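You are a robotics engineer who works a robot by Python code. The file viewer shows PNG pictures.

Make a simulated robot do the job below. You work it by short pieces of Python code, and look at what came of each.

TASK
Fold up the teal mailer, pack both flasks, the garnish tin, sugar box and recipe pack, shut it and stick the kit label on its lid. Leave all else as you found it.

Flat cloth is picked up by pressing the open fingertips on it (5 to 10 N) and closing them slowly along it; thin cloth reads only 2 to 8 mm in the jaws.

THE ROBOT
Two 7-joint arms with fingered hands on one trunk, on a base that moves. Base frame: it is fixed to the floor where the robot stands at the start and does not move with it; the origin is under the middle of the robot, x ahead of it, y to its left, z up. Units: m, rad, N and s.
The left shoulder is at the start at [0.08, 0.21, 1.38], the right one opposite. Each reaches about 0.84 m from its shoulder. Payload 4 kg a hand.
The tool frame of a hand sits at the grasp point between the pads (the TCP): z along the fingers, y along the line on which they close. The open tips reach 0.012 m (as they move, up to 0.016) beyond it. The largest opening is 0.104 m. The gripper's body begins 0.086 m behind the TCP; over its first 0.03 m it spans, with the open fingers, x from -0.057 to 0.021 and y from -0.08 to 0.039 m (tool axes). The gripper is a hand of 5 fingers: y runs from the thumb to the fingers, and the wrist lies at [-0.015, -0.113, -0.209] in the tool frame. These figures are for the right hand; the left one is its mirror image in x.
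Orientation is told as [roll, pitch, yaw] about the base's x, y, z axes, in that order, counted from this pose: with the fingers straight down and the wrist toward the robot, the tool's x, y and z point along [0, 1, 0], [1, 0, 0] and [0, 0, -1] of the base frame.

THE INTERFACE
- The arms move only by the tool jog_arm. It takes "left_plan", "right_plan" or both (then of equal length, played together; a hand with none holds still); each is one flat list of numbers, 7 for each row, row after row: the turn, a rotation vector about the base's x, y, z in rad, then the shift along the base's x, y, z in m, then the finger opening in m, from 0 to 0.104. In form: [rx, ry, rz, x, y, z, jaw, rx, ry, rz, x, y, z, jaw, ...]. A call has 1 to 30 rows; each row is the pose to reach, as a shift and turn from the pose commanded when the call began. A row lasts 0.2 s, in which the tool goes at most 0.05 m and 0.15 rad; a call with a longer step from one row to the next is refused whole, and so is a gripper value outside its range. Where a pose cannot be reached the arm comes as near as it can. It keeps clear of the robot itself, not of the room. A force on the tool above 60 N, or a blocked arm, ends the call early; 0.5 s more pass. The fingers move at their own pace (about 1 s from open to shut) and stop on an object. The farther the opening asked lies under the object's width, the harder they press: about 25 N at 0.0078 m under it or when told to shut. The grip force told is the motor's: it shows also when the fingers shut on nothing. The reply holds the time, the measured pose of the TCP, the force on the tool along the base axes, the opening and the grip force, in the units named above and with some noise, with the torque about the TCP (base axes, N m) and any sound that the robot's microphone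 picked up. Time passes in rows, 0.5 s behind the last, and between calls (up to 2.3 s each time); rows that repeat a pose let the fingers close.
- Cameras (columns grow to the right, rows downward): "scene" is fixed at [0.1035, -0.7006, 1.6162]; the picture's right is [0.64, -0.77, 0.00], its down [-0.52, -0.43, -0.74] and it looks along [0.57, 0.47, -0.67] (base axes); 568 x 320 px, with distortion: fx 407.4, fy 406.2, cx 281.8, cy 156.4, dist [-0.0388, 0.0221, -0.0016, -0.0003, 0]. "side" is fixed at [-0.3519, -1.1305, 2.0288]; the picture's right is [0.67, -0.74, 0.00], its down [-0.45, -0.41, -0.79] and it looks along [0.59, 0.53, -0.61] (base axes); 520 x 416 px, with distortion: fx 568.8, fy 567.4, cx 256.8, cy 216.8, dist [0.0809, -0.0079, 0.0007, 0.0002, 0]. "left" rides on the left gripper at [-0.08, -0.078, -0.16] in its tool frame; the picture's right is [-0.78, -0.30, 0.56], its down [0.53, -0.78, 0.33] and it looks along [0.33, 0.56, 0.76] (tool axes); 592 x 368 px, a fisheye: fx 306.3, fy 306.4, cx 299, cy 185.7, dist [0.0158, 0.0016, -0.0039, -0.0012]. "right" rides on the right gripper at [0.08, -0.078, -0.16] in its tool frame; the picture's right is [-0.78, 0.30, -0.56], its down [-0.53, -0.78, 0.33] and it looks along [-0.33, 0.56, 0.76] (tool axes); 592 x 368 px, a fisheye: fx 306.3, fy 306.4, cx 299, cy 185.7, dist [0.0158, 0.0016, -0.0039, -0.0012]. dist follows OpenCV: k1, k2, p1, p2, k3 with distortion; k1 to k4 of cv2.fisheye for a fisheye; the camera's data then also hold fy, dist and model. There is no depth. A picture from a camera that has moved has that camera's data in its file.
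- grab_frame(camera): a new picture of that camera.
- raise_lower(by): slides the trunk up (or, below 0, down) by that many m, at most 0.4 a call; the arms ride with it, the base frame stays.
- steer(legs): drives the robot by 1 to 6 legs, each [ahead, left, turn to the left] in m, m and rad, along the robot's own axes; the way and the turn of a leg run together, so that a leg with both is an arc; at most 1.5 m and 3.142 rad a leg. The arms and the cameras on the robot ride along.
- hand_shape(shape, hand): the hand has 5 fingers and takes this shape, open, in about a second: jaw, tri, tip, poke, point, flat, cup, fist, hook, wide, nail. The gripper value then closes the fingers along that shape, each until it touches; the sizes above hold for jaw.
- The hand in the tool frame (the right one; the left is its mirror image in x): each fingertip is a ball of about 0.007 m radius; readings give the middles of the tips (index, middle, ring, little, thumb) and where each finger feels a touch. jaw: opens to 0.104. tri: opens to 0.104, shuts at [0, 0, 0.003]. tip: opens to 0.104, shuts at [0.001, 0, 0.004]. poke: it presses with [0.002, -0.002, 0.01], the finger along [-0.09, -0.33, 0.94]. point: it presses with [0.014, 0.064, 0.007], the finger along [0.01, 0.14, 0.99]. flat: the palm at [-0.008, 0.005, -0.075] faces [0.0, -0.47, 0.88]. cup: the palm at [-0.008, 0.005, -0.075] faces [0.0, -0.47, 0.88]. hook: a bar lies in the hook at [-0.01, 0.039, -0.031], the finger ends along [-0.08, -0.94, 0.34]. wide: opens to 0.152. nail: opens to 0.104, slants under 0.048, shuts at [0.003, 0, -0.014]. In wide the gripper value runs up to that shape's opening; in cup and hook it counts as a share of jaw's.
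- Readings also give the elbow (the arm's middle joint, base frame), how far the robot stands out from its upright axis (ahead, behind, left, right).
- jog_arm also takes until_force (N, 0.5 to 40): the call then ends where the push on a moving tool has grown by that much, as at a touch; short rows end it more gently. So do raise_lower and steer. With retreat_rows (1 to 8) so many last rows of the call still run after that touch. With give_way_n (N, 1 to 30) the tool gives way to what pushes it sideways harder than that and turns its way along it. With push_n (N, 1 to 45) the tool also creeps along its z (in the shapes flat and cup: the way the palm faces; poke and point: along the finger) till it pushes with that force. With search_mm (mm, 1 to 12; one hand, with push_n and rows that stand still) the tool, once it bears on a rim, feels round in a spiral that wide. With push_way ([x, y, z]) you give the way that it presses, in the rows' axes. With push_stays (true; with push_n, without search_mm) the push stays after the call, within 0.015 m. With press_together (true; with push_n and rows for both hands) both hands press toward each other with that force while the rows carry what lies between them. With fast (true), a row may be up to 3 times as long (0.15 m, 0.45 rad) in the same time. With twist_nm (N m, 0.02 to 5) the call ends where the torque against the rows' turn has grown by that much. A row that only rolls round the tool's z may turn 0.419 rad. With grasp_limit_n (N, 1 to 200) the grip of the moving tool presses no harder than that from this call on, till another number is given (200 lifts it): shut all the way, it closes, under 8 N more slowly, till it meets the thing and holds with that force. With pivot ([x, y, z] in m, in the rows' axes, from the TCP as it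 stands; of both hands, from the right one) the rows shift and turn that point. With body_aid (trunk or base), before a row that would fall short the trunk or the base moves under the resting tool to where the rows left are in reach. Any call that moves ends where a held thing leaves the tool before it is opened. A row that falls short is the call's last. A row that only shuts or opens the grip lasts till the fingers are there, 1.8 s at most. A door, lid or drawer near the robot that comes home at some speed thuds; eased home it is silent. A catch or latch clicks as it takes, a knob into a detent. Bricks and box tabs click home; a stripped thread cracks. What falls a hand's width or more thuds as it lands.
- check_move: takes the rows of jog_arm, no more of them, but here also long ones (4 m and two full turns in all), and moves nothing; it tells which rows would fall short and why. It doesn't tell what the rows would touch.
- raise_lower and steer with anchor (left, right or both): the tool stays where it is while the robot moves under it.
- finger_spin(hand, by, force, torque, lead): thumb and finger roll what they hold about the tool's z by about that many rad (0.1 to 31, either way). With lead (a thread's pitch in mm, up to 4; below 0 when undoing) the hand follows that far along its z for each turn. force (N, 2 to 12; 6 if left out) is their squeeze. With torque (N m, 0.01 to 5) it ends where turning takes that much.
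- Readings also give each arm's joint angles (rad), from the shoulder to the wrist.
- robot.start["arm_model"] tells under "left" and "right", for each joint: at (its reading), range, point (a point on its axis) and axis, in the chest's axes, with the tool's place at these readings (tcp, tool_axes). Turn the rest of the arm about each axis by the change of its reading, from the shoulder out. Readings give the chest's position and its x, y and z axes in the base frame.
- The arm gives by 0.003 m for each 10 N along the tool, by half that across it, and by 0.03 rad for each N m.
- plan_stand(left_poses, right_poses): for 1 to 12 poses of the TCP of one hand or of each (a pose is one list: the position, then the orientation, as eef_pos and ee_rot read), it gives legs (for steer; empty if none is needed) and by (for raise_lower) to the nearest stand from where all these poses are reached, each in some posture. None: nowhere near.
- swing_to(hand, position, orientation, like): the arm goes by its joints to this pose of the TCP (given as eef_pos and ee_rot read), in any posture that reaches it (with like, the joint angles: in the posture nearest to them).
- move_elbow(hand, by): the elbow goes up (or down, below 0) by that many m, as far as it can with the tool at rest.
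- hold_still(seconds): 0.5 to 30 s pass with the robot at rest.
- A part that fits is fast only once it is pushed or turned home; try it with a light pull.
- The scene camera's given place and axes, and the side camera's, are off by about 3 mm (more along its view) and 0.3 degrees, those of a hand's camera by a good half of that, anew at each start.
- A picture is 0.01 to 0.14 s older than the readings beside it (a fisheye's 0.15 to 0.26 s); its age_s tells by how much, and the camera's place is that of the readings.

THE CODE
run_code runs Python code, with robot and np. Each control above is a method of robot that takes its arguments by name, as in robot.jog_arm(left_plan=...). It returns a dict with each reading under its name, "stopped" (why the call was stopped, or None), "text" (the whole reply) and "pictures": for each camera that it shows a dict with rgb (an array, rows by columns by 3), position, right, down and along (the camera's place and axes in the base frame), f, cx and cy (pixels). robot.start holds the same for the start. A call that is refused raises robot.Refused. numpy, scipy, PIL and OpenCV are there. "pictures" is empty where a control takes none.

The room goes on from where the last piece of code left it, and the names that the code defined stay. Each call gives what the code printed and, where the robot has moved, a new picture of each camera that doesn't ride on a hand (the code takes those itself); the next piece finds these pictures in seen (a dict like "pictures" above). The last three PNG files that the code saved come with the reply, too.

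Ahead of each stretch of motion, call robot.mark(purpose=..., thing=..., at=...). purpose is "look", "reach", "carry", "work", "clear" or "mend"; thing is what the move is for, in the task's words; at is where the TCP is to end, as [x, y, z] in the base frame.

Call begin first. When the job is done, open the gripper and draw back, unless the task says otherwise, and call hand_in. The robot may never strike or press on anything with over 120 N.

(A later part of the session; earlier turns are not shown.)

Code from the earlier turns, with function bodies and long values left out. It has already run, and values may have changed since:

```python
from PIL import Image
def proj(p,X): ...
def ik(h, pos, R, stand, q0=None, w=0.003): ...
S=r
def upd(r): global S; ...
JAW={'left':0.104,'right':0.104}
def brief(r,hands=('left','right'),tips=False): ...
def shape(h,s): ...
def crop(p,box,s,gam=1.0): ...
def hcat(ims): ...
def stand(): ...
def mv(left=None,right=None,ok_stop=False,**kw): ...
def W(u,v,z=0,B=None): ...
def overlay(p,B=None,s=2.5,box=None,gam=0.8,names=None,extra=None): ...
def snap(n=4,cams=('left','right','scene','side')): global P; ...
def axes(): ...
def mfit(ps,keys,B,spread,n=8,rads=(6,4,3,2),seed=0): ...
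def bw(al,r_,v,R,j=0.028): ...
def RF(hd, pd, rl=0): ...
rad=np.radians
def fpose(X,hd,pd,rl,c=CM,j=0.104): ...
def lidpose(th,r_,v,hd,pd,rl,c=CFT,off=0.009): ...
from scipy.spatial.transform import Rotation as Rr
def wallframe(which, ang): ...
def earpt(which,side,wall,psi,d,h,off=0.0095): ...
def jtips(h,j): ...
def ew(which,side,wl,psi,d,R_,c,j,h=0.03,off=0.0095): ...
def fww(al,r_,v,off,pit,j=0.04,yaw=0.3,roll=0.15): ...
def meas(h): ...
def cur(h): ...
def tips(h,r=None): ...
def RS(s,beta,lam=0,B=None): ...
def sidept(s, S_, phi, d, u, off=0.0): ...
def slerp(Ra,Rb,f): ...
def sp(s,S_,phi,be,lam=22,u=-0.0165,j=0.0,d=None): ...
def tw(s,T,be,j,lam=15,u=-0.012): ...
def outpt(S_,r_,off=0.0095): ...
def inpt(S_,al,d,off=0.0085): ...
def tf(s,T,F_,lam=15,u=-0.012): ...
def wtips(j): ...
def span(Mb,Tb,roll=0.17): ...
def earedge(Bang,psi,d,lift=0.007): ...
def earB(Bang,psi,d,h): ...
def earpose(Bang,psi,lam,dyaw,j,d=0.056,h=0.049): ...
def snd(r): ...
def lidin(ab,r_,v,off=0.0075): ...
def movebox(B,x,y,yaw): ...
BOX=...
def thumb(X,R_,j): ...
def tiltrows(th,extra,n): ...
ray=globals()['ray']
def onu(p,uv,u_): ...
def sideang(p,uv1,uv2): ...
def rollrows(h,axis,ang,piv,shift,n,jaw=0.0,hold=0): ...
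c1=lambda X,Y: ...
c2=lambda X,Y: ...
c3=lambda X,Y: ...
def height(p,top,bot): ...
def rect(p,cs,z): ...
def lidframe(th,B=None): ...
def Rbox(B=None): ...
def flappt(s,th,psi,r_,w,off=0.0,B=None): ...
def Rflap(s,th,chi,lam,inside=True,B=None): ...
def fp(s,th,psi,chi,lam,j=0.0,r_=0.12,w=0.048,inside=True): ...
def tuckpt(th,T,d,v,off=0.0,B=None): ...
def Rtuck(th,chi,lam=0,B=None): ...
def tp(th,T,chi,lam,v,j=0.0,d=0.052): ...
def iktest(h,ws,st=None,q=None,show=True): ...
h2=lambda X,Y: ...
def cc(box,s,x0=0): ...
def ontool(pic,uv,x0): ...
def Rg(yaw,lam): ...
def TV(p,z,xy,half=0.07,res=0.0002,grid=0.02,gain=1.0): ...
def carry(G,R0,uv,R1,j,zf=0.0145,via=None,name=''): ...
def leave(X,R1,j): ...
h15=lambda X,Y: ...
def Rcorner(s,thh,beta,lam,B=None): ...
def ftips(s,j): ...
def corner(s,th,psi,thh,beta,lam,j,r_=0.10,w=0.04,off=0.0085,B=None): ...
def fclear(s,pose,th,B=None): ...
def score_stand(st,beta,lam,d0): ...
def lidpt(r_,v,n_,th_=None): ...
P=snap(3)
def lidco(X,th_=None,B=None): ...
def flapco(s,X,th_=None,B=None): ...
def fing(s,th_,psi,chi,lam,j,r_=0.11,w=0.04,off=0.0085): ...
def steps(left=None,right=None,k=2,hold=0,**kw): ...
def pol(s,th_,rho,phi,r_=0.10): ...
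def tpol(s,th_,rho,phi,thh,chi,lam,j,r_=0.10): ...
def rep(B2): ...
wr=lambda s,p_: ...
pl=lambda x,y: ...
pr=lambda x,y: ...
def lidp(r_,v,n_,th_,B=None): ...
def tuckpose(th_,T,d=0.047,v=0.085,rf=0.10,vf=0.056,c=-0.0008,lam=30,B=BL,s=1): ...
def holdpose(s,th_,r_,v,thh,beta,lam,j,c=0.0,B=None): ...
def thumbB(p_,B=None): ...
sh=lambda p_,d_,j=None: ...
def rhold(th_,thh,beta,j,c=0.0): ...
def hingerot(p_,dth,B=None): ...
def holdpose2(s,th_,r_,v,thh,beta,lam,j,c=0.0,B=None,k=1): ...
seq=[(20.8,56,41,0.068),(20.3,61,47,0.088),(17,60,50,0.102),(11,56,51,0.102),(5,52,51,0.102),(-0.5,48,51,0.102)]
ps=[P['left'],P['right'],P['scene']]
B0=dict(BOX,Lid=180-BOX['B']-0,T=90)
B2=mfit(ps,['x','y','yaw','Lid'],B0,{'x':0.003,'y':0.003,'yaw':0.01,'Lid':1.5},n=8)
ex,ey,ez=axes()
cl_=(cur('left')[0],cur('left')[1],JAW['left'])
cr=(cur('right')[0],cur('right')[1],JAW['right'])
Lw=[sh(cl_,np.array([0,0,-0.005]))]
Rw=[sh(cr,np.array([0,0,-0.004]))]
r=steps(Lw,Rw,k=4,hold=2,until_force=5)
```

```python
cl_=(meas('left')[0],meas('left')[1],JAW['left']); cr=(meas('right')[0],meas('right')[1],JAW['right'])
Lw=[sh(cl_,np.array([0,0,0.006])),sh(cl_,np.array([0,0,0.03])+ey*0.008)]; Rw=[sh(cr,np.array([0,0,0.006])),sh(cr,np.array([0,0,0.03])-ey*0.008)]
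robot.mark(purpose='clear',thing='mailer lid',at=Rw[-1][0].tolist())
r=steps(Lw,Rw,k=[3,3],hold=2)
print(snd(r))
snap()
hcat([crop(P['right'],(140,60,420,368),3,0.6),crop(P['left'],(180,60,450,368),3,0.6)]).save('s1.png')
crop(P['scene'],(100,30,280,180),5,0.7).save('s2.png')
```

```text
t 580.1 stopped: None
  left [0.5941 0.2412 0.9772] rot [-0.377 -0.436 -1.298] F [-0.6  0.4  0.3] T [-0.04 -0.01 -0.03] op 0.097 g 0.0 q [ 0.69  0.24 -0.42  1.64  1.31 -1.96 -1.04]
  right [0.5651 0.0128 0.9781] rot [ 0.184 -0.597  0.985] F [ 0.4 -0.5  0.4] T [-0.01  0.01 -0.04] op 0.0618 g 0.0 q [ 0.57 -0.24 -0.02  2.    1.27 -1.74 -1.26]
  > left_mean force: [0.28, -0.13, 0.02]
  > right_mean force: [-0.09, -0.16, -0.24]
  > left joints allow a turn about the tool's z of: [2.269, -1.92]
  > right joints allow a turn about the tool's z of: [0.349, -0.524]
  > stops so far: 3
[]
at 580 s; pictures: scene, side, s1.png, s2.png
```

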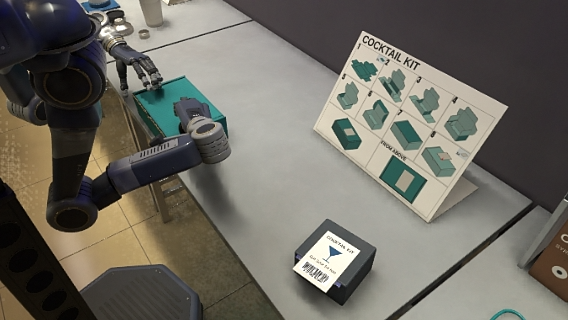

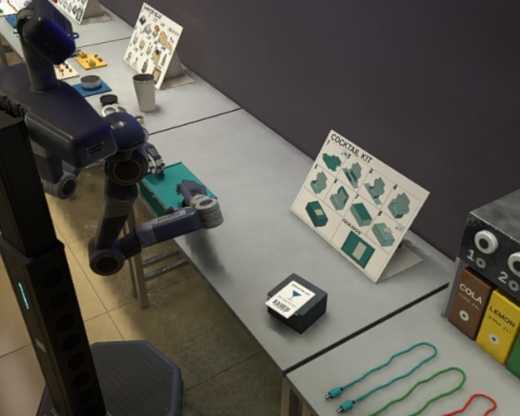

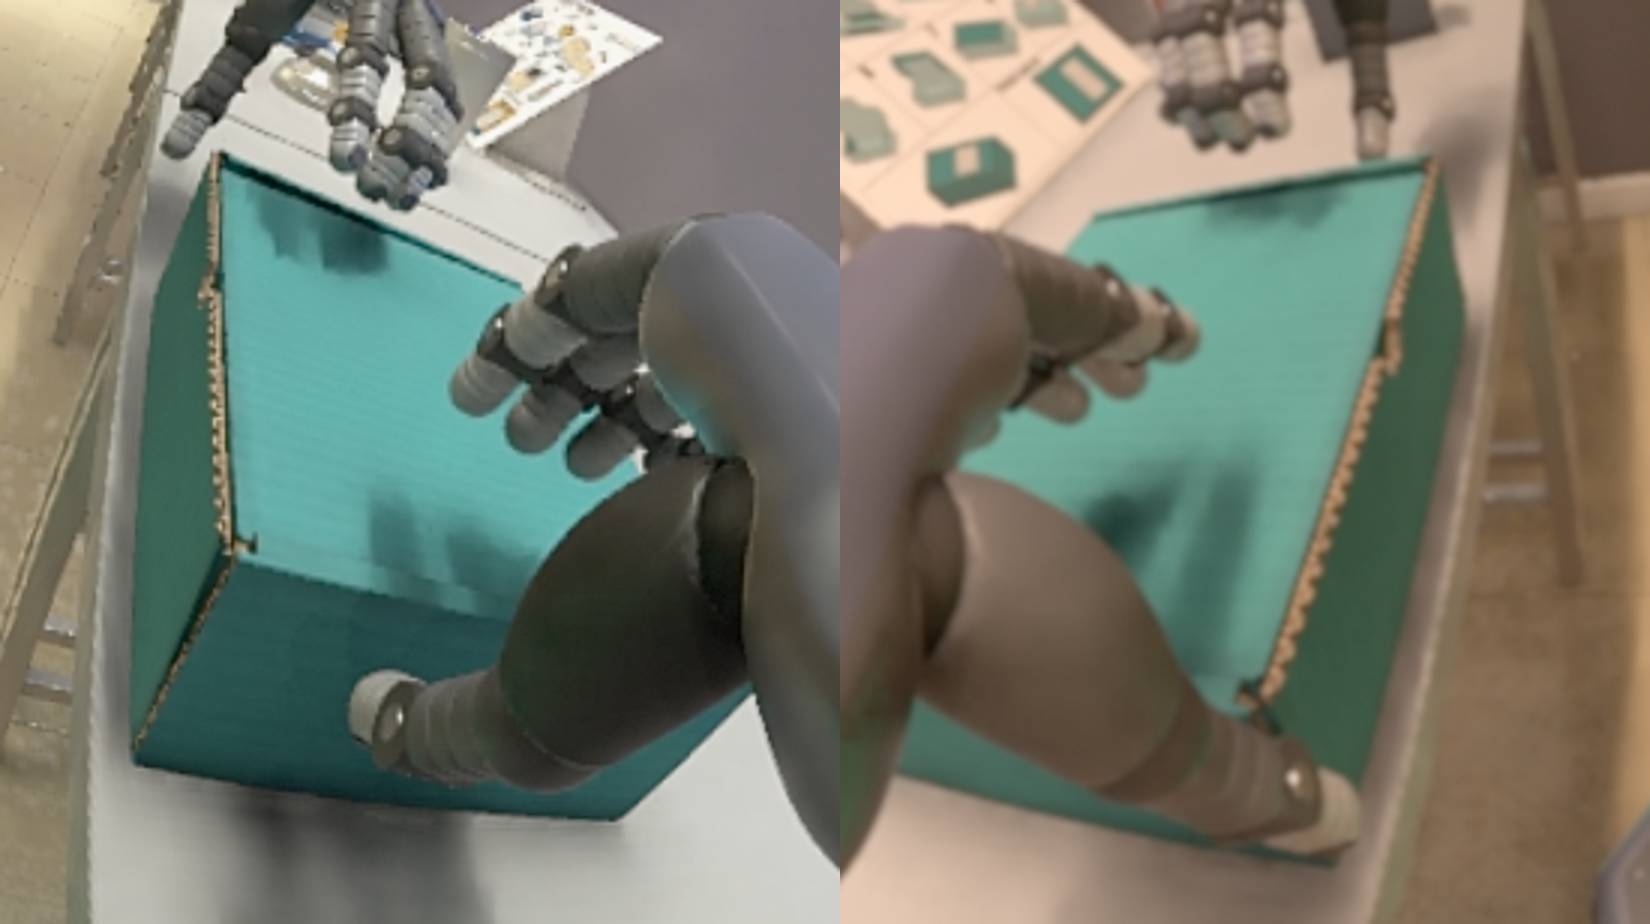

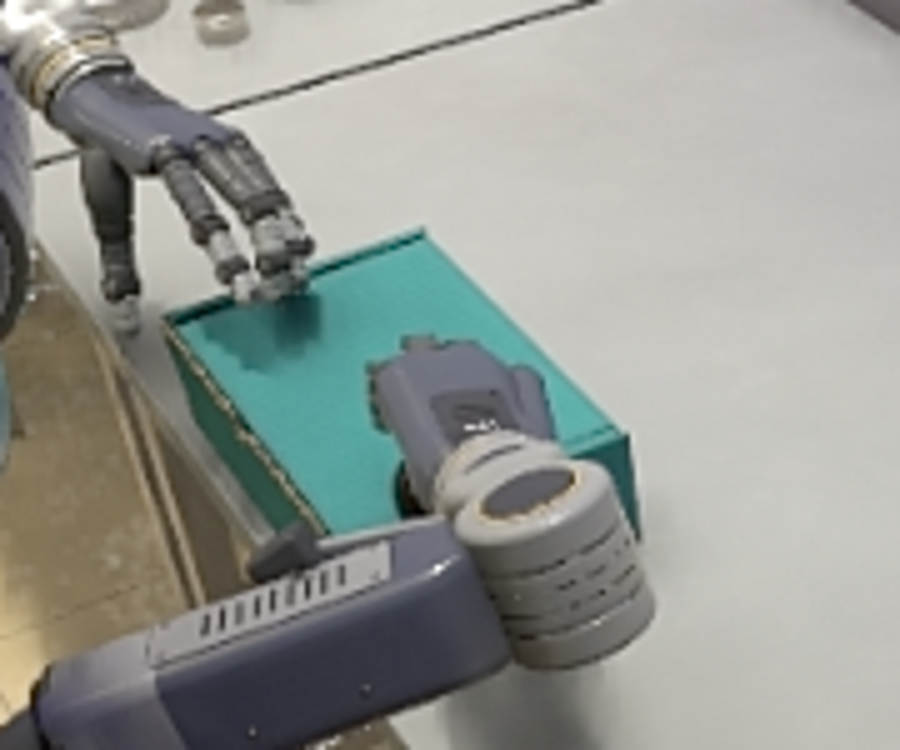

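```python
snap(16,('scene','side'))
hcat([crop(P['scene'],(280,205,390,320),8,0.8),crop(P['side'],(255,260,340,345),10.8,0.8)]).save('s1.png')
crop(P['scene'],(310,25,510,225),6,1.0).save('s2.png')
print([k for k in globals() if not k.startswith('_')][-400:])
import os; print(os.listdir('.'))
```

```text
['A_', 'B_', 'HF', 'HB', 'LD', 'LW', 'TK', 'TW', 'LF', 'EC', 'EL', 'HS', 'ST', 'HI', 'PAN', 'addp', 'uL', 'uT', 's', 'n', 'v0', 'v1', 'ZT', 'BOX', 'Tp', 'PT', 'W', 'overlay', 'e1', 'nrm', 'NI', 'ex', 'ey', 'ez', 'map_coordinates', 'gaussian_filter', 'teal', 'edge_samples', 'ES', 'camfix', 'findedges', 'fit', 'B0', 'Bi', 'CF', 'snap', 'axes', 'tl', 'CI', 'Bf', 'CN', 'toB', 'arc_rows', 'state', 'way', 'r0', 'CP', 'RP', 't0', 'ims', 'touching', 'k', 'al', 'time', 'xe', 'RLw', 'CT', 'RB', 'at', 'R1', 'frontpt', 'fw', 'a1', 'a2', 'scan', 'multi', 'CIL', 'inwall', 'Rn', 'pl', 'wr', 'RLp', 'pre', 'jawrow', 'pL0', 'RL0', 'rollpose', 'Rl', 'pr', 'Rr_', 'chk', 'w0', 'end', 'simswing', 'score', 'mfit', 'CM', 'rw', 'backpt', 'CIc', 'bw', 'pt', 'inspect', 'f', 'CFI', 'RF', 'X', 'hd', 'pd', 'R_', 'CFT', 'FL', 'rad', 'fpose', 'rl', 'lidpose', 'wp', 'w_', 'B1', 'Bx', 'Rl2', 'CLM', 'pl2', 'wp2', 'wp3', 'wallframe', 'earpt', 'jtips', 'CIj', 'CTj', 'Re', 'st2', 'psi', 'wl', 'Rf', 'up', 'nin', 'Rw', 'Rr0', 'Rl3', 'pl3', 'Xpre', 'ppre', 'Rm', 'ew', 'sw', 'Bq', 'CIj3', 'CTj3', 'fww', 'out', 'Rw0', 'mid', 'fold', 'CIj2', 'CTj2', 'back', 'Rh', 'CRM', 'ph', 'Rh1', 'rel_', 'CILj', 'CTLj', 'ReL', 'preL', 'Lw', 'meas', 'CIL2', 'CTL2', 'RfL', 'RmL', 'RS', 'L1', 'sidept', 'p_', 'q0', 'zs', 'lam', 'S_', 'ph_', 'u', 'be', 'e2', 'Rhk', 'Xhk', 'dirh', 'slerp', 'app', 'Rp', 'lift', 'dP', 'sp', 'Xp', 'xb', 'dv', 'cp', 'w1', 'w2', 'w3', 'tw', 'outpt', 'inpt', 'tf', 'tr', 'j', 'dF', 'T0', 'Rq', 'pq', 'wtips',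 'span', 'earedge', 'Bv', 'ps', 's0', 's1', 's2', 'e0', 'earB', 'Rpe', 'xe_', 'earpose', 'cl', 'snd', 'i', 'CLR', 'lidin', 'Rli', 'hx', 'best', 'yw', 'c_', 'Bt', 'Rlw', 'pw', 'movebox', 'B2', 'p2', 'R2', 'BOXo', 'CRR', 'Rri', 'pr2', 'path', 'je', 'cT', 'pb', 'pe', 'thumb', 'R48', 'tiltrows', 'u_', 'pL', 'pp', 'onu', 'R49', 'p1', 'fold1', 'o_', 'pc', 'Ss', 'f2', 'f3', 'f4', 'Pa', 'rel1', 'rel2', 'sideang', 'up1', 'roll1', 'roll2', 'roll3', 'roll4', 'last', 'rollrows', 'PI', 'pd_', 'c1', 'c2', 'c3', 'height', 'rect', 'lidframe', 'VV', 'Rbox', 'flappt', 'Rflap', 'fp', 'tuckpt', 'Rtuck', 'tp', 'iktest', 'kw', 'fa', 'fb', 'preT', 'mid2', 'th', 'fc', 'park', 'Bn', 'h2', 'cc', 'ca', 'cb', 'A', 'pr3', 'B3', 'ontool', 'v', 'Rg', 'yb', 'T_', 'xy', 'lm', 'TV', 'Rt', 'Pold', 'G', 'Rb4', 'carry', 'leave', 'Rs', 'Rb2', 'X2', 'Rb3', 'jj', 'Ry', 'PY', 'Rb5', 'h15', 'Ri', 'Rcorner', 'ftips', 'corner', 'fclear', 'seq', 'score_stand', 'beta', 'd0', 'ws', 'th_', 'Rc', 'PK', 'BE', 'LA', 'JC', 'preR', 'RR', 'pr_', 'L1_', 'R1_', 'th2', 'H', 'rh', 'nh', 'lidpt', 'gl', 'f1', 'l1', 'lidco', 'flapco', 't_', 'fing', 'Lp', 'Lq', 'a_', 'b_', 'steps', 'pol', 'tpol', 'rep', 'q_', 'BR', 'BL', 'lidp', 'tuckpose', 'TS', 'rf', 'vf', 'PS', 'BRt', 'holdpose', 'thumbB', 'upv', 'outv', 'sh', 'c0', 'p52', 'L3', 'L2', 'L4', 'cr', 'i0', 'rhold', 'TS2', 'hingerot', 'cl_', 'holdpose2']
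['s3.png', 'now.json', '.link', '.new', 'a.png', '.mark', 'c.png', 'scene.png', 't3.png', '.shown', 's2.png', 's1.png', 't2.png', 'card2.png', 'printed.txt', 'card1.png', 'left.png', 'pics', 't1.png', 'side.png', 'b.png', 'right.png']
at 580 s; pictures: s1.png, s2.png
```

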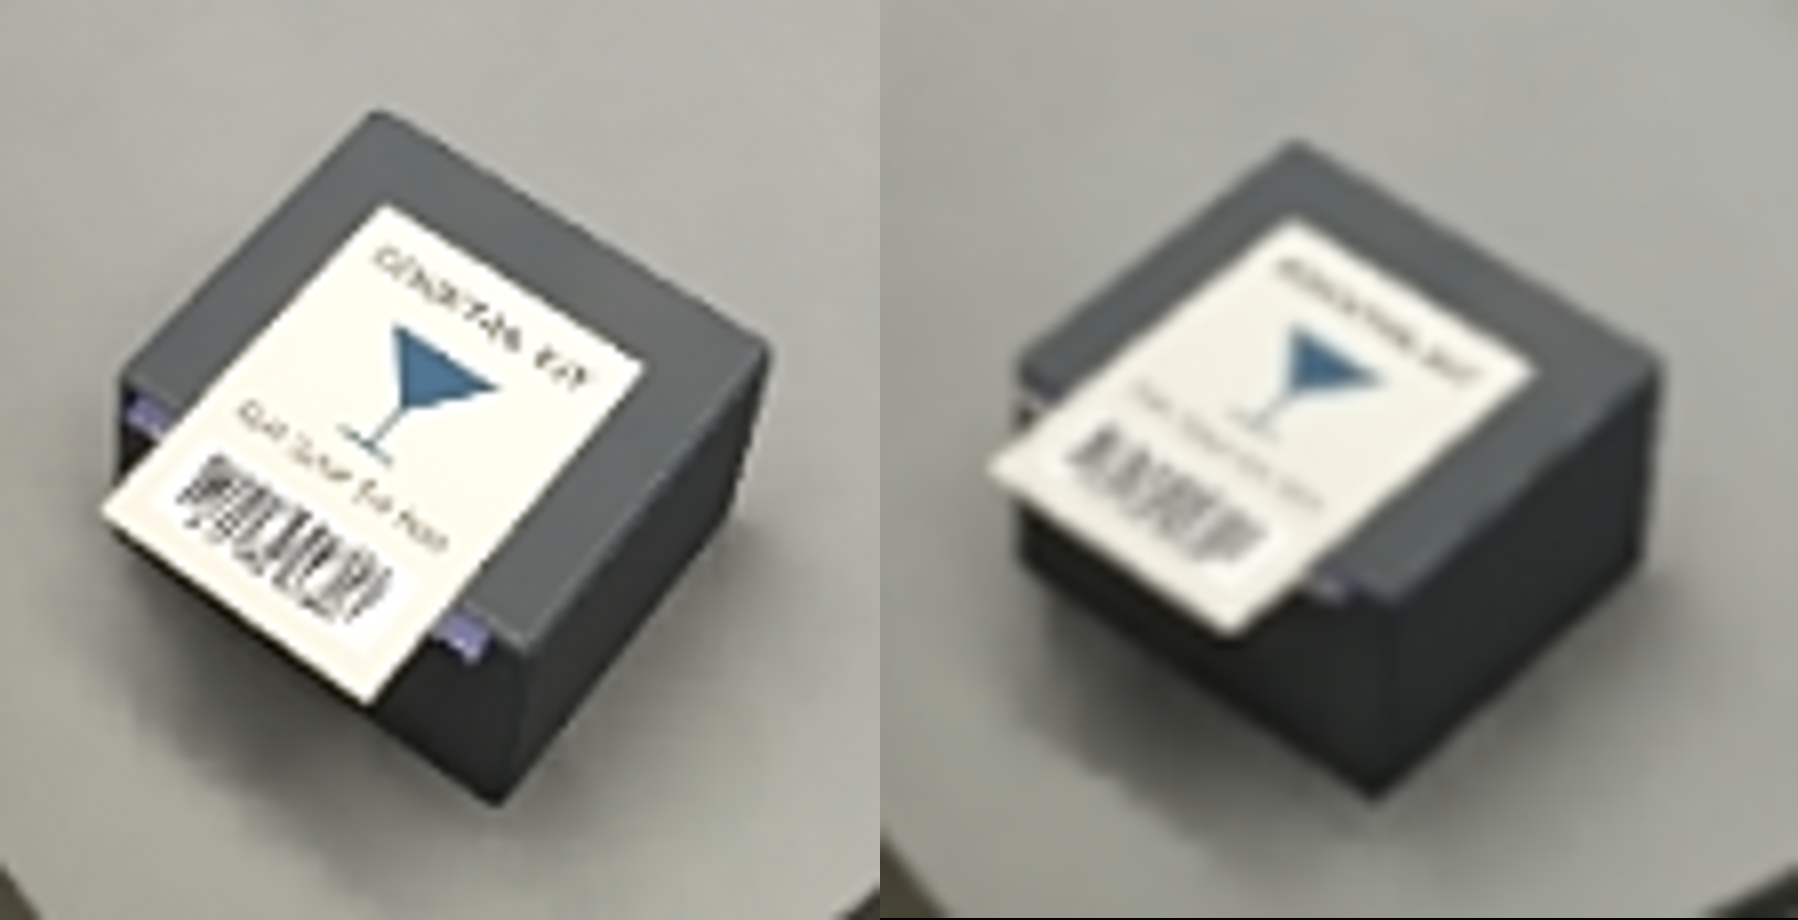

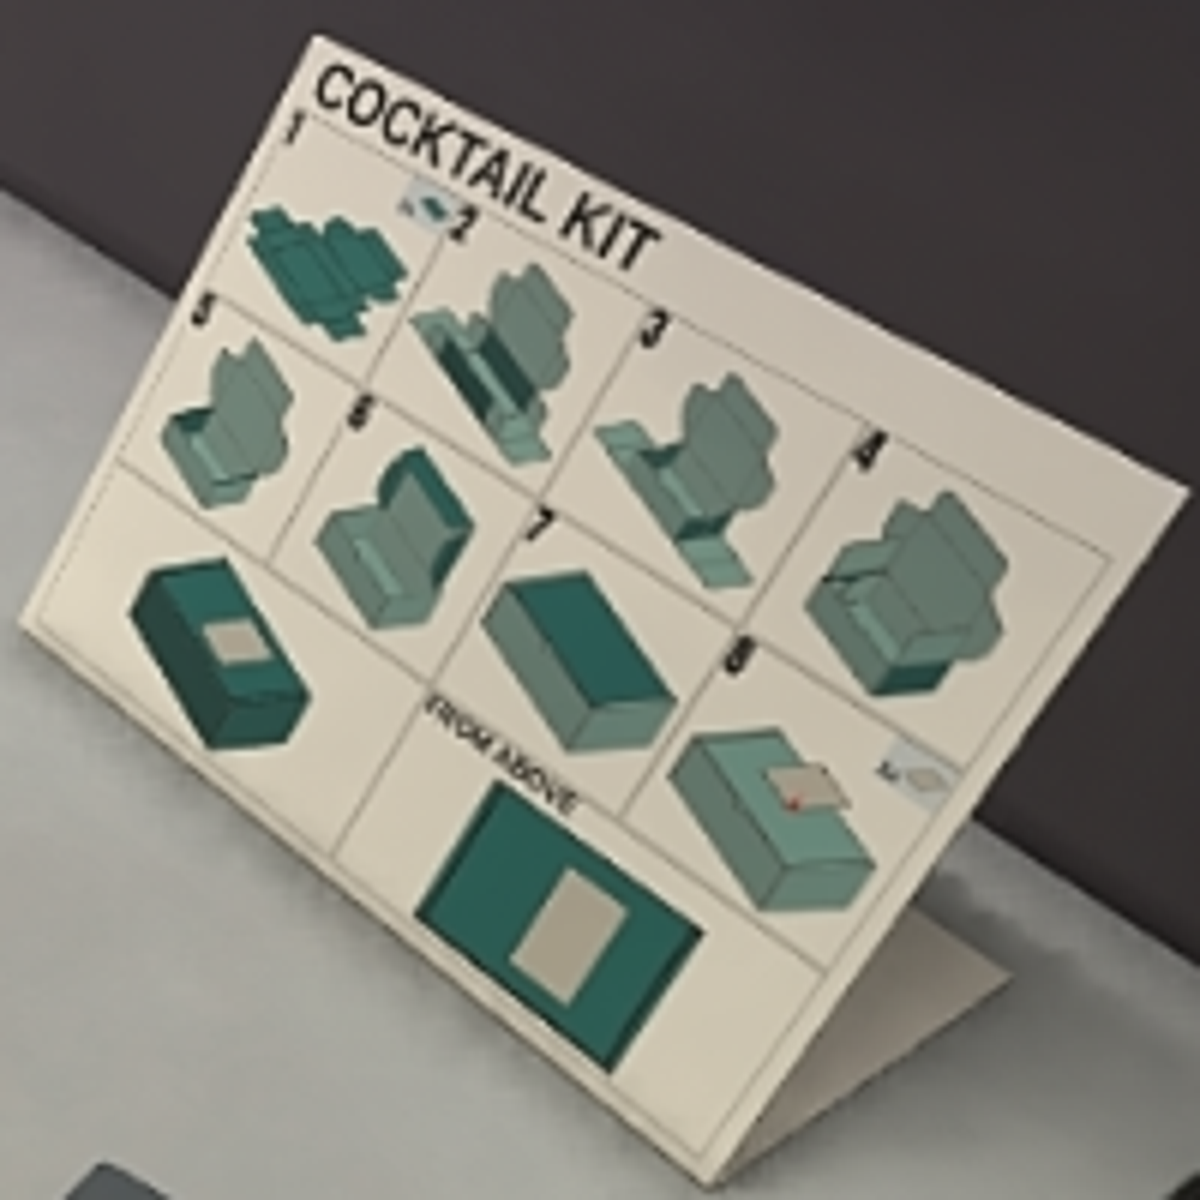

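```python
import cv2
Hm=cv2.getPerspectiveTransform(np.float32([(500,780),(703,932),(610,1073),(416,913)]),np.float32([(0.083,0.127),(0.083,-0.127),(-0.083,-0.127),(-0.083,0.127)]))
print(cv2.perspectiveTransform(np.float32([[(570,868),(627,911),(571,1006),(511,960)]]),Hm))
print(stand())
print(S['text'])
```

```text
[[[ 0.0541  0.0155]
  [ 0.0544 -0.0554]
  [-0.0556 -0.0602]
  [-0.0578  0.0154]]]
(0.2389, 0.125, np.float64(0.0010999995563336555), 1.2921)
time_s: 580.1
left_eef_pos: [0.5941, 0.2412, 0.9772]
left_ee_rot: [-0.377, -0.436, -1.298]
left_contact_force: [-0.6, 0.4, 0.3]
left_mean force: [0.28, -0.13, 0.02]
left_wrist_torque: [-0.04, -0.01, -0.03]
left_opening: 0.097
left_grasp_force: 0.0
left_shape: jaw
left_fingertips: [[-0.0058, 0.0569, 0.0026], [0.0105, 0.0587, 0.0035], [0.0268, 0.0579, 0.0007], [0.0429, 0.0547, -0.0176], [-0.0001, -0.0593, 0.0015]]
left_joint angles: [0.686, 0.244, -0.424, 1.639, 1.314, -1.96, -1.044]
left_elbow: [0.3581, 0.3775, 0.9947]
right_eef_pos: [0.5651, 0.0128, 0.9781]
right_ee_rot: [0.184, -0.597, 0.985]
right_contact_force: [0.4, -0.5, 0.4]
right_mean force: [-0.09, -0.16, -0.24]
right_wrist_torque: [-0.01, 0.01, -0.04]
right_opening: 0.0618
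right_grasp_force: 0.0
right_shape: wide
right_fingertips: [[0.0059, 0.0395, 0.0041], [-0.0111, 0.0388, 0.0042], [-0.0276, 0.0388, -0.0006], [-0.0422, 0.0427, -0.0122], [0.0001, -0.0401, 0.0028]]
right_joint angles: [0.572, -0.239, -0.023, 2.002, 1.272, -1.74, -1.265]
right_elbow: [0.2456, -0.0381, 1.0043]
left joints allow a turn about the tool's z of: [2.269, -1.92]
right joints allow a turn about the tool's z of: [0.349, -0.524]
trunk travel left (down, up): [-0.667, 0.173]
robot x, y, heading: [0.2427, 0.125, 0.003]
stands out: [0.439, 0.27, 0.367, 0.369]
chest position: [0.2422, 0.125, 1.2921]
chest axes: [[1.0, 0.0011, -0.0015], [-0.0011, 1.0, -0.0002], [0.0015, 0.0002, 1.0]]
stops so far: 3
at 580 s; pictures: none, as the robot has not moved
```

```python
p=P['scene']; a=np.asarray(p['rgb']).astype(np.float32)
# card corners in the picture (from the 6x crop)
cs=np.array([(315,33),(1191,489),(711,1192),(18,627)])/6+np.array([310,25])-0.5+1/12
rays=ray(p,cs); 
def und(uv):
    v=ray(p,uv); return np.c_[v@p['right']/(v@p['along']),v@p['down']/(v@p['along'])]
Wd,Hh=1400,1100
Hc=cv2.getPerspectiveTransform(np.float32([(0,0),(Wd,0),(Wd,Hh),(0,Hh)]),np.float32(und(cs)))
gx,gy=np.meshgrid(np.arange(Wd),np.arange(Hh)); g=cv2.perspectiveTransform(np.float32(np.dstack([gx,gy]).reshape(1,-1,2)),Hc)[0]
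X=p['position']+p['along']+g[:,:1]*p['right']+g[:,1:]*p['down']; uv=proj(p,X).reshape(Hh,Wd,2).astype(np.float32)
card=cv2.remap(a,uv[...,0],uv[...,1],cv2.INTER_CUBIC); Image.fromarray(np.clip(card*1.15,0,255).astype(np.uint8)).save('s1.png')
sub=card[740:1090,750:1330]; lum=sub.sum(2)
row=lum[150:230].mean(0); col=lum[:,300:360].mean(1)
def cross(y):
    t=(y.min()+np.percentile(y,75))/2*0.85; return np.where(np.diff((y>t).astype(int))!=0)[0]
print(cross(row)+750,cross(col)+740)
```

```text
[ 854 1006 1110 1207] [ 810  845 1022 1057]
at 580 s; pictures: s1.png
```

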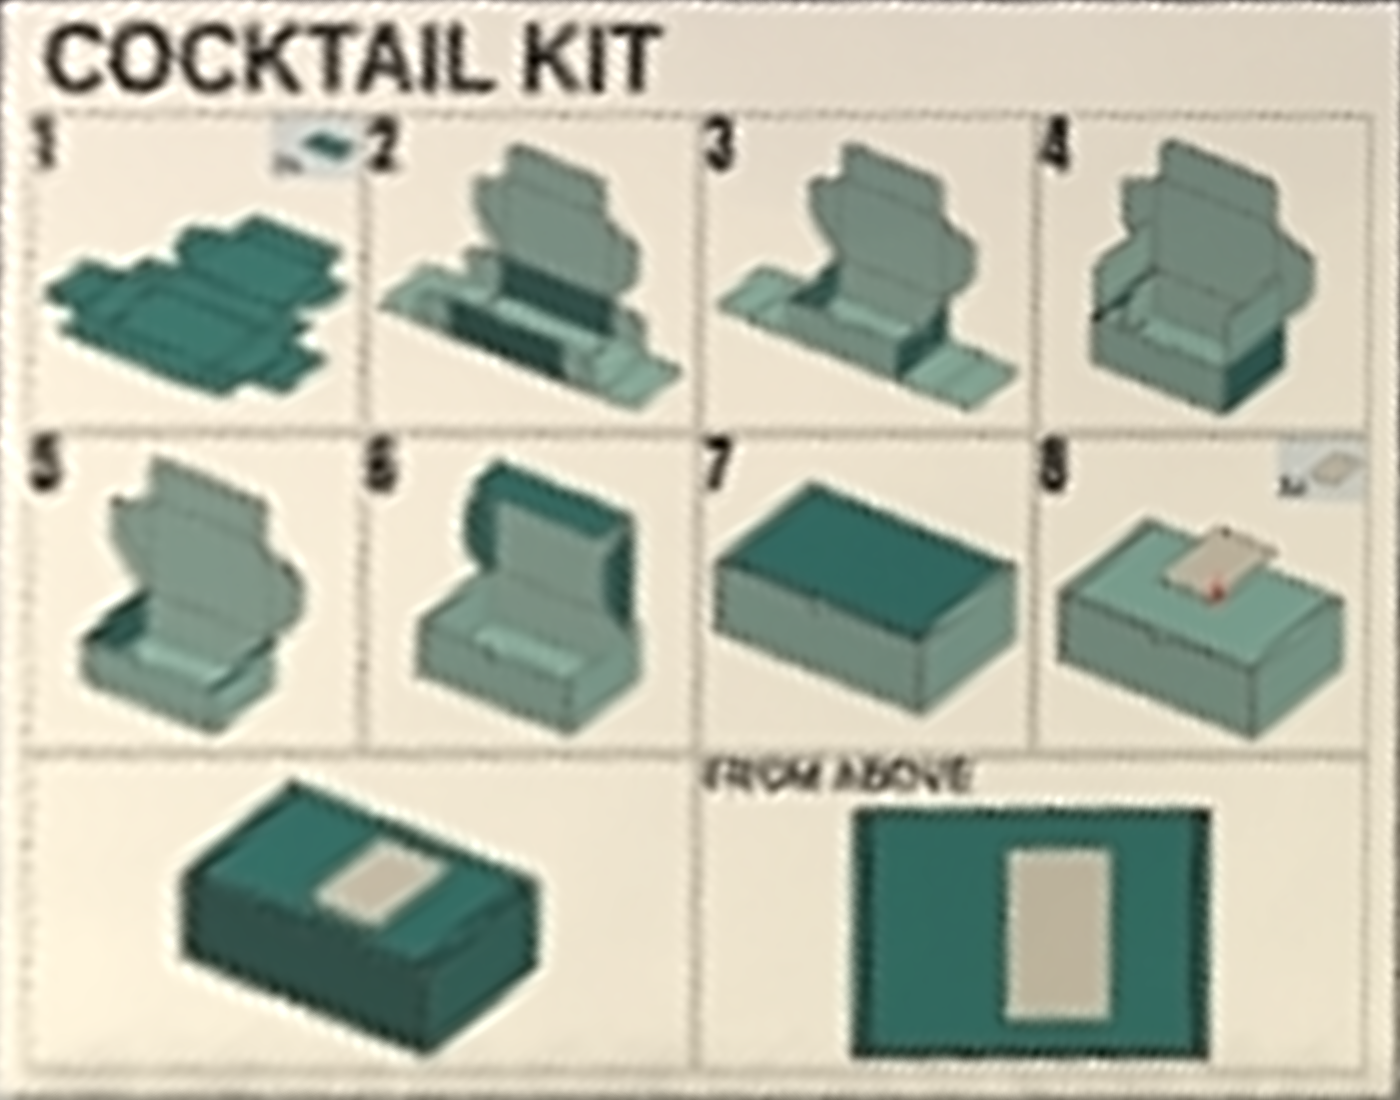

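View card2.png

```text
The path card2.png is not an absolute path, it should start with `/`. Maybe you meant /card2.png?
```

```python
def Rp_(yaw,beta):
    f=np.array([np.cos(rad(yaw)),np.sin(rad(yaw)),0]); b=rad(beta); z=f*np.cos(b)-ez*np.sin(b); y=f*np.sin(b)+ez*np.cos(b)
    return np.column_stack([np.cross(y,z),y,z])
byaw=np.degrees(BOX['yaw'])
pick=(np.array([0.447,-0.486,0.952]),Rp_(0,15),0.03)
prep=(np.array([0.39,-0.486,0.96]),Rp_(0,15),0.03)
liftp=(np.array([0.41,-0.47,1.02]),Rp_(0,20),0.0)
midp=(np.array([0.48,-0.18,1.05]),Rp_(-7,25),0.0)
place=(W(-0.046,-0.02,0.098),Rp_(byaw,27),0.0)
away=(W(-0.10,-0.02,0.11),Rp_(byaw,27),0.02)
c0=(cur('right')[0],cur('right')[1],0.06)
for st in ((0.03,0.0,0,1.29),(0.03,0.0,0,1.22),(0.05,0.0,0,1.25),(0.0,0.03,-0.15,1.22),(0.03,0.05,-0.1,1.2)):
    print(st)
    dq=np.array([st[0]-0.2389,st[1]-0.125,st[3]-1.2921])
    path=[(c0[0]+dq,c0[1],0)]
    tgt=prep
    path+=[(path[0][0]+(tgt[0]-path[0][0])*f,slerp(path[0][1],tgt[1],f),0) for f in (0.25,0.5,0.75,1)]
    q=np.array(S['right_joint angles'])
    for w_ in path: q=ik('right',w_[0],w_[1],st,q)[0]
    iktest('right',[prep,pick,liftp,midp,place,away],st,q)
```

```text
(0.03, 0.0, 0, 1.29)
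[ 0.39  -0.486  0.96 ] [ 1.01  0.1   0.46  1.12  1.92 -1.6  -1.94] 0.0 0.0 [ 0.13 -0.21  0.99]
[ 0.447 -0.486  0.952] [ 0.9   0.16  0.41  1.03  1.97 -1.47 -2.04] 0.0 0.0 [ 0.14 -0.23  0.99]
[ 0.41 -0.47  1.02] [ 0.92  0.01  0.43  1.48  1.89 -1.38 -1.72] 0.0 0.0 [ 0.11 -0.19  0.99]
[ 0.48 -0.18  1.05] [ 1.22 -0.89 -0.6   2.    1.85 -0.74 -2.36] 0.0001 0.001 [0.02 0.02 1.11]
[0.585 0.118 0.981] [ 1.66 -1.15 -0.91  1.2   1.81 -0.88 -3.  ] 0.0286 0.357 [0.12 0.07 1.18]
[0.533 0.132 0.993] [ 1.49 -1.15 -0.88  1.3   1.91 -0.9  -3.  ] 0.0309 0.384 [0.07 0.07 1.18]
(0.03, 0.0, 0, 1.22)
[ 0.39  -0.486  0.96 ] [ 1.    0.06  0.44  1.4   1.94 -1.49 -1.73] 0.0 0.0 [ 0.12 -0.2   0.92]
[ 0.447 -0.486  0.952] [ 0.9   0.11  0.37  1.32  1.97 -1.34 -1.83] 0.0 0.0 [ 0.13 -0.22  0.92]
[ 0.41 -0.47  1.02] [ 0.95  0.04  0.41  1.69  1.82 -1.32 -1.49] 0.0 0.0 [ 0.11 -0.2   0.92]
[ 0.48 -0.18  1.05] [ 1.05 -0.84 -0.71  2.22  1.66 -0.45 -2.13] 0.0001 0.001 [-0.02 -0.01  1.03]
[0.585 0.118 0.981] [ 1.52 -1.15 -1.14  1.4   1.9  -0.61 -3.  ] 0.0273 0.356 [0.08 0.07 1.11]
[0.533 0.132 0.993] [ 1.34 -1.15 -1.11  1.53  1.96 -0.6  -3.  ] 0.0309 0.395 [0.03 0.06 1.11]
(0.05, 0.0, 0, 1.25)
[ 0.39  -0.486  0.96 ] [ 1.03  0.06  0.48  1.3   1.93 -1.59 -1.8 ] 0.0 0.0 [ 0.14 -0.2   0.95]
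[ 0.447 -0.486  0.952] [ 0.93  0.1   0.41  1.23  1.96 -1.44 -1.89] 0.0 0.0 [ 0.14 -0.21  0.95]
[ 0.41 -0.47  1.02] [ 0.97  0.    0.45  1.62  1.86 -1.41 -1.57] 0.0 0.0 [ 0.13 -0.19  0.95]
[ 0.48 -0.18  1.05] [ 1.18 -0.99 -0.58  2.17  1.75 -0.74 -2.27] 0.0001 0.001 [0.02 0.03 1.1 ]
[0.585 0.118 0.981] [ 1.51 -1.15 -1.01  1.36  1.9  -0.75 -3.  ] 0.028 0.358 [0.1  0.07 1.14]
[0.533 0.132 0.993] [ 1.34 -1.15 -0.98  1.46  1.98 -0.75 -3.  ] 0.0319 0.398 [0.05 0.06 1.14]
(0.0, 0.03, -0.15, 1.22)
[ 0.39  -0.486  0.96 ] [ 0.84  0.18  0.3   1.28  1.94 -1.35 -1.8 ] 0.0 0.0 [ 0.07 -0.21  0.92]
[ 0.447 -0.486  0.952] [ 0.74  0.26  0.26  1.16  1.98 -1.24 -1.9 ] 0.0 0.0 [ 0.09 -0.23  0.93]
[ 0.41 -0.47  1.02] [ 0.78  0.17  0.27  1.55  1.79 -1.18 -1.53] 0.0 0.0 [ 0.07 -0.21  0.92]
[ 0.48 -0.18  1.05] [ 0.16 -0.25 -0.35  2.08  1.93  0.14 -2.05] 0.0002 0.002 [-0.04 -0.17  0.93]
[0.585 0.118 0.981] [-0.8   0.68 -0.46  0.88  1.65  1.28 -1.45] 0.0001 0.001 [ 0.19 -0.09  0.98]
[0.533 0.132 0.993] [-0.87  0.61 -0.47  1.03  1.66  1.38 -1.55] 0.0 0.0 [ 0.17 -0.09  0.96]
(0.03, 0.05, -0.1, 1.2)
[ 0.39  -0.486  0.96 ] [ 0.94  0.22  0.41  1.3   1.87 -1.47 -1.68] 0.0 0.0 [ 0.12 -0.2   0.9 ]
[ 0.447 -0.486  0.952] [ 0.84  0.27  0.37  1.21  1.89 -1.35 -1.77] 0.0 0.0 [ 0.13 -0.21  0.91]
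[ 0.41 -0.47  1.02] [ 0.89  0.22  0.38  1.58  1.75 -1.33 -1.42] 0.0 0.0 [ 0.12 -0.2   0.9 ]
[ 0.48 -0.18  1.05] [ 0.83 -0.52 -0.64  2.24  1.22 -0.29 -1.46] 0.0001 0.001 [-0.02 -0.04  0.95]
[0.585 0.118 0.981] [ 1.49 -0.82 -1.81  1.17  0.4   0.75 -1.22] 0.0001 0.001 [0.07 0.05 0.99]
[0.533 0.132 0.993] [ 1.29 -0.83 -1.73  1.28  0.43  0.81 -1.29] 0.0 0.0 [0.03 0.05 1.  ]
at 580 s; pictures: none, as the robot has not moved
```

```python
def path_q(h,p0,p1,st,q,n=6):
    for f in np.linspace(0,1,n+1)[1:]: q=ik(h,p0[0]+(p1[0]-p0[0])*f,slerp(p0[1],p1[1],f),st,q)[0]
    return q
def ride(p_,s0,s1):
    Q=Rr.from_euler('z',s1[2]-s0[2]).as_matrix(); o0=np.array([s0[0],s0[1],s0[3]]); o1=np.array([s1[0],s1[1],s1[3]])
    return (o1+Q@(p_[0]-o0),Q@p_[1],p_[2])
s0=stand()
for stA in ((0.02,-0.12,0,1.292),(0.02,-0.12,0,1.22),(0.0,-0.10,-0.13,1.22)):
    print(stA); q=path_q('right',ride(c0,s0,stA),prep,stA,np.array(S['right_joint angles']))
    iktest('right',[prep,pick,liftp],stA,q)
for stB in ((0.10,0.25,-0.26,1.292),(0.10,0.25,-0.26,1.22),(0.10,0.30,-0.26,1.22),(0.16,0.45,-0.26,1.22)):
    print(stB)
    pre_=(place[0]+np.array([-0.02,0,0.05]),place[1],0)
    iktest('right',[pre_,place,away],stB,np.array([-0.3,0.3,-0.2,1.6,1.4,0.7 if stB[1]<0.4 else -0.3,-1.4]))
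    for b_,l_ in ((60,25),):
        R_=Rcorner(1,0,b_,l_); lp=[(W(0.035,-0.02,z_),R_,0) for z_ in (0.18,0.085)]
        iktest('left',lp,stB,np.array([0.4,0.4,-0.2,1.3,1.2,-1.4,-1.2]))
```

```text
(0.02, -0.12, 0, 1.292)
[ 0.39  -0.486  0.96 ] [ 1.06 -0.28  0.12  1.42  2.12 -1.41 -2.11] 0.0 0.0 [ 0.05 -0.24  1.01]
[ 0.447 -0.486  0.952] [ 1.01 -0.19 -0.02  1.33  2.18 -1.25 -2.21] 0.0 0.0 [ 0.06 -0.27  1.  ]
[ 0.41 -0.47  1.02] [ 1.   -0.37  0.08  1.75  2.01 -1.17 -1.91] 0.0 0.0 [ 0.03 -0.22  1.02]
(0.02, -0.12, 0, 1.22)
[ 0.39  -0.486  0.96 ] [ 1.07 -0.34  0.12  1.71  2.08 -1.3  -1.91] 0.0 0.0 [ 0.05 -0.22  0.94]
[ 0.447 -0.486  0.952] [ 1.02 -0.24 -0.03  1.62  2.1  -1.13 -2.  ] 0.0 0.0 [ 0.05 -0.25  0.93]
[ 0.41 -0.47  1.02] [ 1.01 -0.37  0.08  1.99  1.9  -1.09 -1.66] 0.0 0.0 [ 0.04 -0.22  0.95]
(0.0, -0.1, -0.13, 1.22)
[ 0.39  -0.486  0.96 ] [ 0.93 -0.23 -0.01  1.64  2.07 -1.17 -1.94] 0.0 0.0 [ 0.01 -0.24  0.93]
[ 0.447 -0.486  0.952] [ 0.86 -0.12 -0.13  1.52  2.14 -1.01 -2.05] 0.0 0.0 [ 0.02 -0.27  0.92]
[ 0.41 -0.47  1.02] [ 0.86 -0.23 -0.03  1.91  1.85 -0.95 -1.65] 0.0 0.0 [ 0.   -0.24  0.93]
(0.1, 0.25, -0.26, 1.292)
[0.565 0.118 1.031] [-0.45 -0.11 -0.36  1.7   1.32  0.82 -1.45] 0.0 0.0 [0.08 0.01 1.  ]
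[0.585 0.118 0.981] [-0.45 -0.05 -0.34  1.49  1.2   0.85 -1.23] 0.0 0.0 [0.09 0.02 0.99]
[0.533 0.132 0.993] [-0.49 -0.18 -0.4   1.63  1.2   0.94 -1.3 ] 0.0 0.0 [0.06 0.   1.  ]
[0.663 0.096 1.063] [ 0.14  0.65 -0.29  1.34  1.23 -1.25 -1.4 ] 0.0 0.0 [0.4  0.42 1.04]
[0.663 0.096 0.968] [ 0.13  0.54 -0.28  1.16  1.29 -1.15 -1.67] 0.0 0.0 [0.37 0.42 1.03]
(0.1, 0.25, -0.26, 1.22)
[0.565 0.118 1.031] [-0.46 -0.05 -0.37  1.9   1.58  0.82 -1.8 ] 0.0 0.0 [0.09 0.01 0.92]
[0.585 0.118 0.981] [-0.44 -0.04 -0.35  1.72  1.43  0.79 -1.56] 0.0 0.0 [0.1  0.02 0.92]
[0.533 0.132 0.993] [-0.5  -0.16 -0.42  1.85  1.39  0.9  -1.6 ] 0.0 0.0 [0.06 0.   0.93]
[0.663 0.096 1.063] [ 0.14  0.78 -0.28  1.4   1.21 -1.33 -1.22] 0.0 0.0 [0.43 0.42 0.99]
[0.663 0.096 0.968] [ 0.14  0.62 -0.29  1.3   1.24 -1.23 -1.46] 0.0 0.0 [0.39 0.42 0.97]
(0.1, 0.3, -0.26, 1.22)
[0.565 0.118 1.031] [-0.37 -0.14 -0.26  1.97  1.61  0.62 -1.79] 0.0 0.0 [0.07 0.07 0.93]
[0.585 0.118 0.981] [-0.38 -0.11 -0.23  1.78  1.39  0.6  -1.5 ] 0.0 0.0 [0.07 0.07 0.92]
[0.533 0.132 0.993] [-0.42 -0.26 -0.29  1.93  1.35  0.69 -1.52] 0.0 0.0 [0.03 0.06 0.94]
[0.663 0.096 1.063] [ 0.03  0.83 -0.3   1.32  1.17 -1.23 -1.19] 0.0 0.0 [0.44 0.44 1.  ]
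[0.663 0.096 0.968] [ 0.03  0.68 -0.3   1.22  1.21 -1.12 -1.43] 0.0 0.0 [0.4  0.45 0.97]
(0.16, 0.45, -0.26, 1.22)
[0.565 0.118 1.031] [-0.   -0.39  0.1   2.14  1.47 -0.08 -1.42] 0.0001 0.0 [0.06 0.26 0.95]
[0.585 0.118 0.981] [ 0.52 -0.37 -0.29  1.95  2.02 -0.28 -2.1 ] 0.0001 0.002 [0.09 0.31 0.95]
[0.533 0.132 0.993] [ 0.52 -0.58 -0.2   2.1   2.04 -0.4  -2.13] 0.0 0.0 [0.05 0.35 0.98]
[0.663 0.096 1.063] [-0.3   0.93 -0.37  1.14  0.97 -0.95 -1.01] 0.0 0.0 [0.49 0.52 1.03]
[0.663 0.096 0.968] [-0.31  0.79 -0.36  1.04  1.07 -0.8  -1.25] 0.0 0.0 [0.46 0.53 1.  ]
at 580 s; pictures: none, as the robot has not moved
```

```python
def leg_to(x,y,hd):
    x0,y0,h0=S['robot x, y, heading']; t=hd-h0; d=Rr.from_euler('z',-(h0+t/2)).as_matrix()@np.array([x-x0,y-y0,0]); k=(t/2)/np.sin(t/2) if abs(t)>1e-6 else 1
    return [float(d[0]*k),float(d[1]*k),float(t)]
lg=leg_to(0.0,-0.03,-0.15); print(lg)
robot.mark(purpose='reach',thing='kit label',at=[0.447,-0.486,0.952])
r=upd(robot.steer(legs=[lg])); brief(r); print(r['robot x, y, heading'],stand())
r=shape('right','tri')
snap()
hcat([crop(P['left'],(0,0,592,368),1.5,0.8),crop(P['right'],(0,0,592,368),1.5,0.8)]).save('s1.png')
```

```text
[-0.23088762291496137, -0.17257218046049722, -0.153]
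t 582.5 stopped: None
  left [0.3639 0.0326 0.9776] rot [-0.377 -0.435 -1.451] F [-0.7  0.4  0. ] T [-0.01 -0.01  0.01] op 0.097 g 0.0 q [ 0.69  0.24 -0.42  1.64  1.31 -1.96 -1.04]
  right [ 0.3022 -0.1877  0.9791] rot [ 0.18  -0.6    0.834] F [-0.7 -0.6  0.9] T [-0.01 -0.01 -0.01] op 0.0618 g 0.2 q [ 0.57 -0.24 -0.02  2.    1.28 -1.74 -1.27]
  > stops so far: 3
[-0.001, -0.032, -0.148] (-0.004, -0.0297, np.float64(-0.15017067954765437), 1.2914)
tri 0.0968 [[0.0088, 0.0582, 0.0026], [-0.0079, 0.0592, 0.0044], [-0.0253, -0.0076, -0.0529], [-0.0364, -0.0103, -0.0582], [-0.0004, -0.0591, 0.0021]]
at 584 s; pictures: scene, side, s1.png
```

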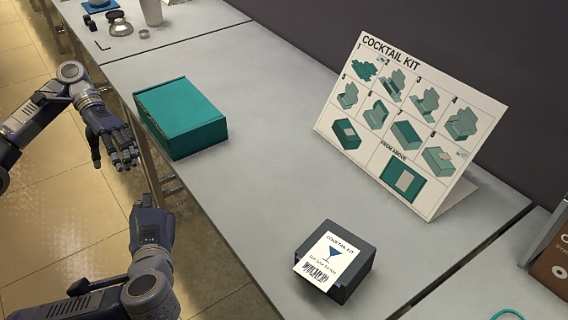

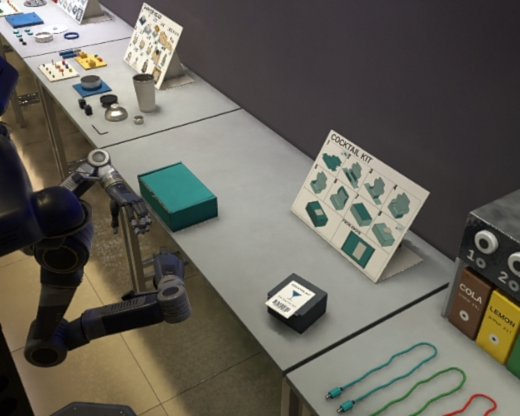

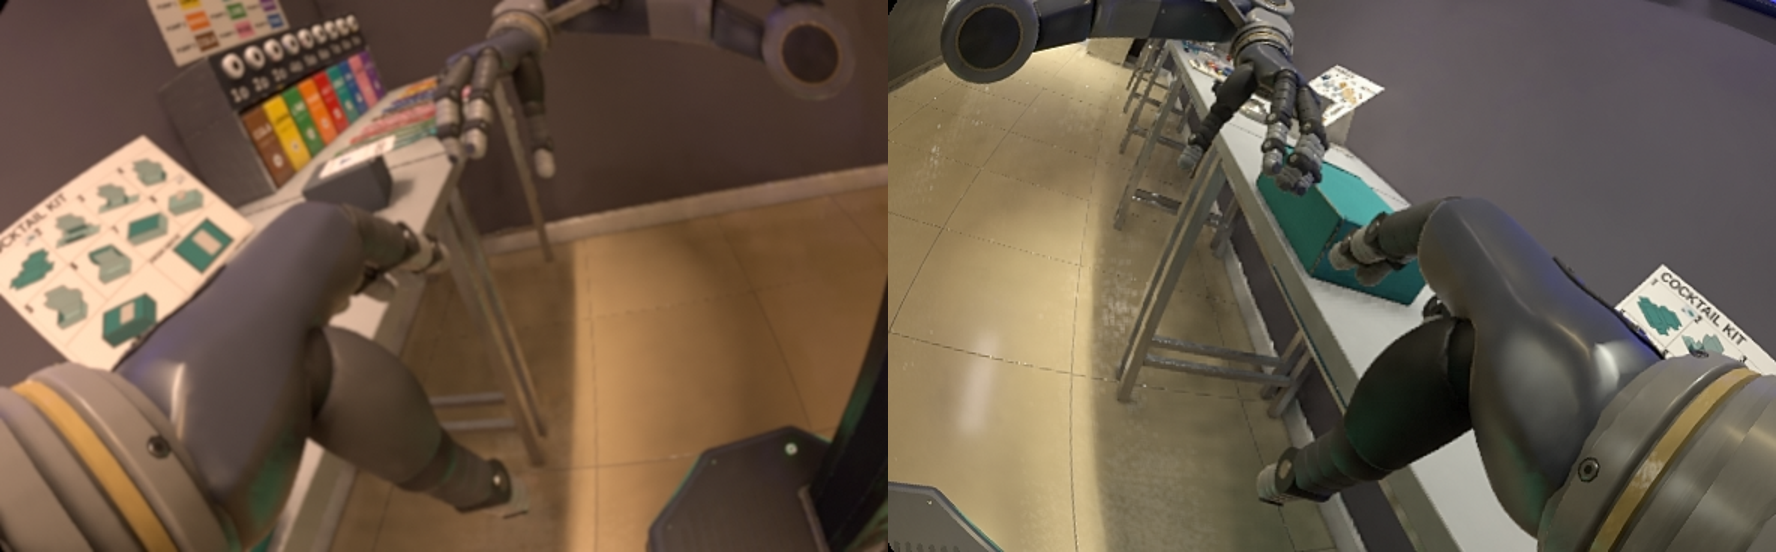

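```python
prep=(np.array([0.392,-0.486,0.953]),Rp_(0,15),0.036)
c0=(cur('right')[0],cur('right')[1],JAW['right'])
mid=(np.array([0.35,-0.37,0.975]),slerp(c0[1],prep[1],0.65),0.05)
robot.mark(purpose='reach',thing='kit label',at=[0.447,-0.486,0.952])
r=mv(right=[mid,prep],hold=2)
print(r['right_fingertips'],r['right_elbow'])
snap(8)
crop(P['right'],(0,0,592,368),2.5,0.7).save('s1.png')
hcat([crop(P['scene'],(220,205,390,320),5,0.8),crop(P['left'],(150,30,400,200),3.4,0.8)]).save('s2.png')
```

```text
t 586.9 stopped: None
  right [ 0.392  -0.4869  0.9532] rot [-0.003 -1.307  0.002] F [-0.1 -1.3  0.7] T [0.03 0.03 0.02] op 0.0354 g 0.0 q [ 0.84  0.03  0.17  1.16  2.08 -1.36 -2.09]
  > left_mean force: [-0.03, 0.06, -0.01]
  > right_mean force: [0.2, -0.42, 0.0]
  > right joints allow a turn about the tool's z of: [1.92, -1.396]
  > stops so far: 3
[[0.008, 0.0242, 0.0036], [-0.009, 0.0251, 0.0047], [-0.0246, -0.0076, -0.0551], [-0.0366, -0.0083, -0.0609], [0.0002, -0.0258, 0.0027]] [0.0448, -0.2387, 0.9901]
at 587 s; pictures: scene, side, s1.png, s2.png
```

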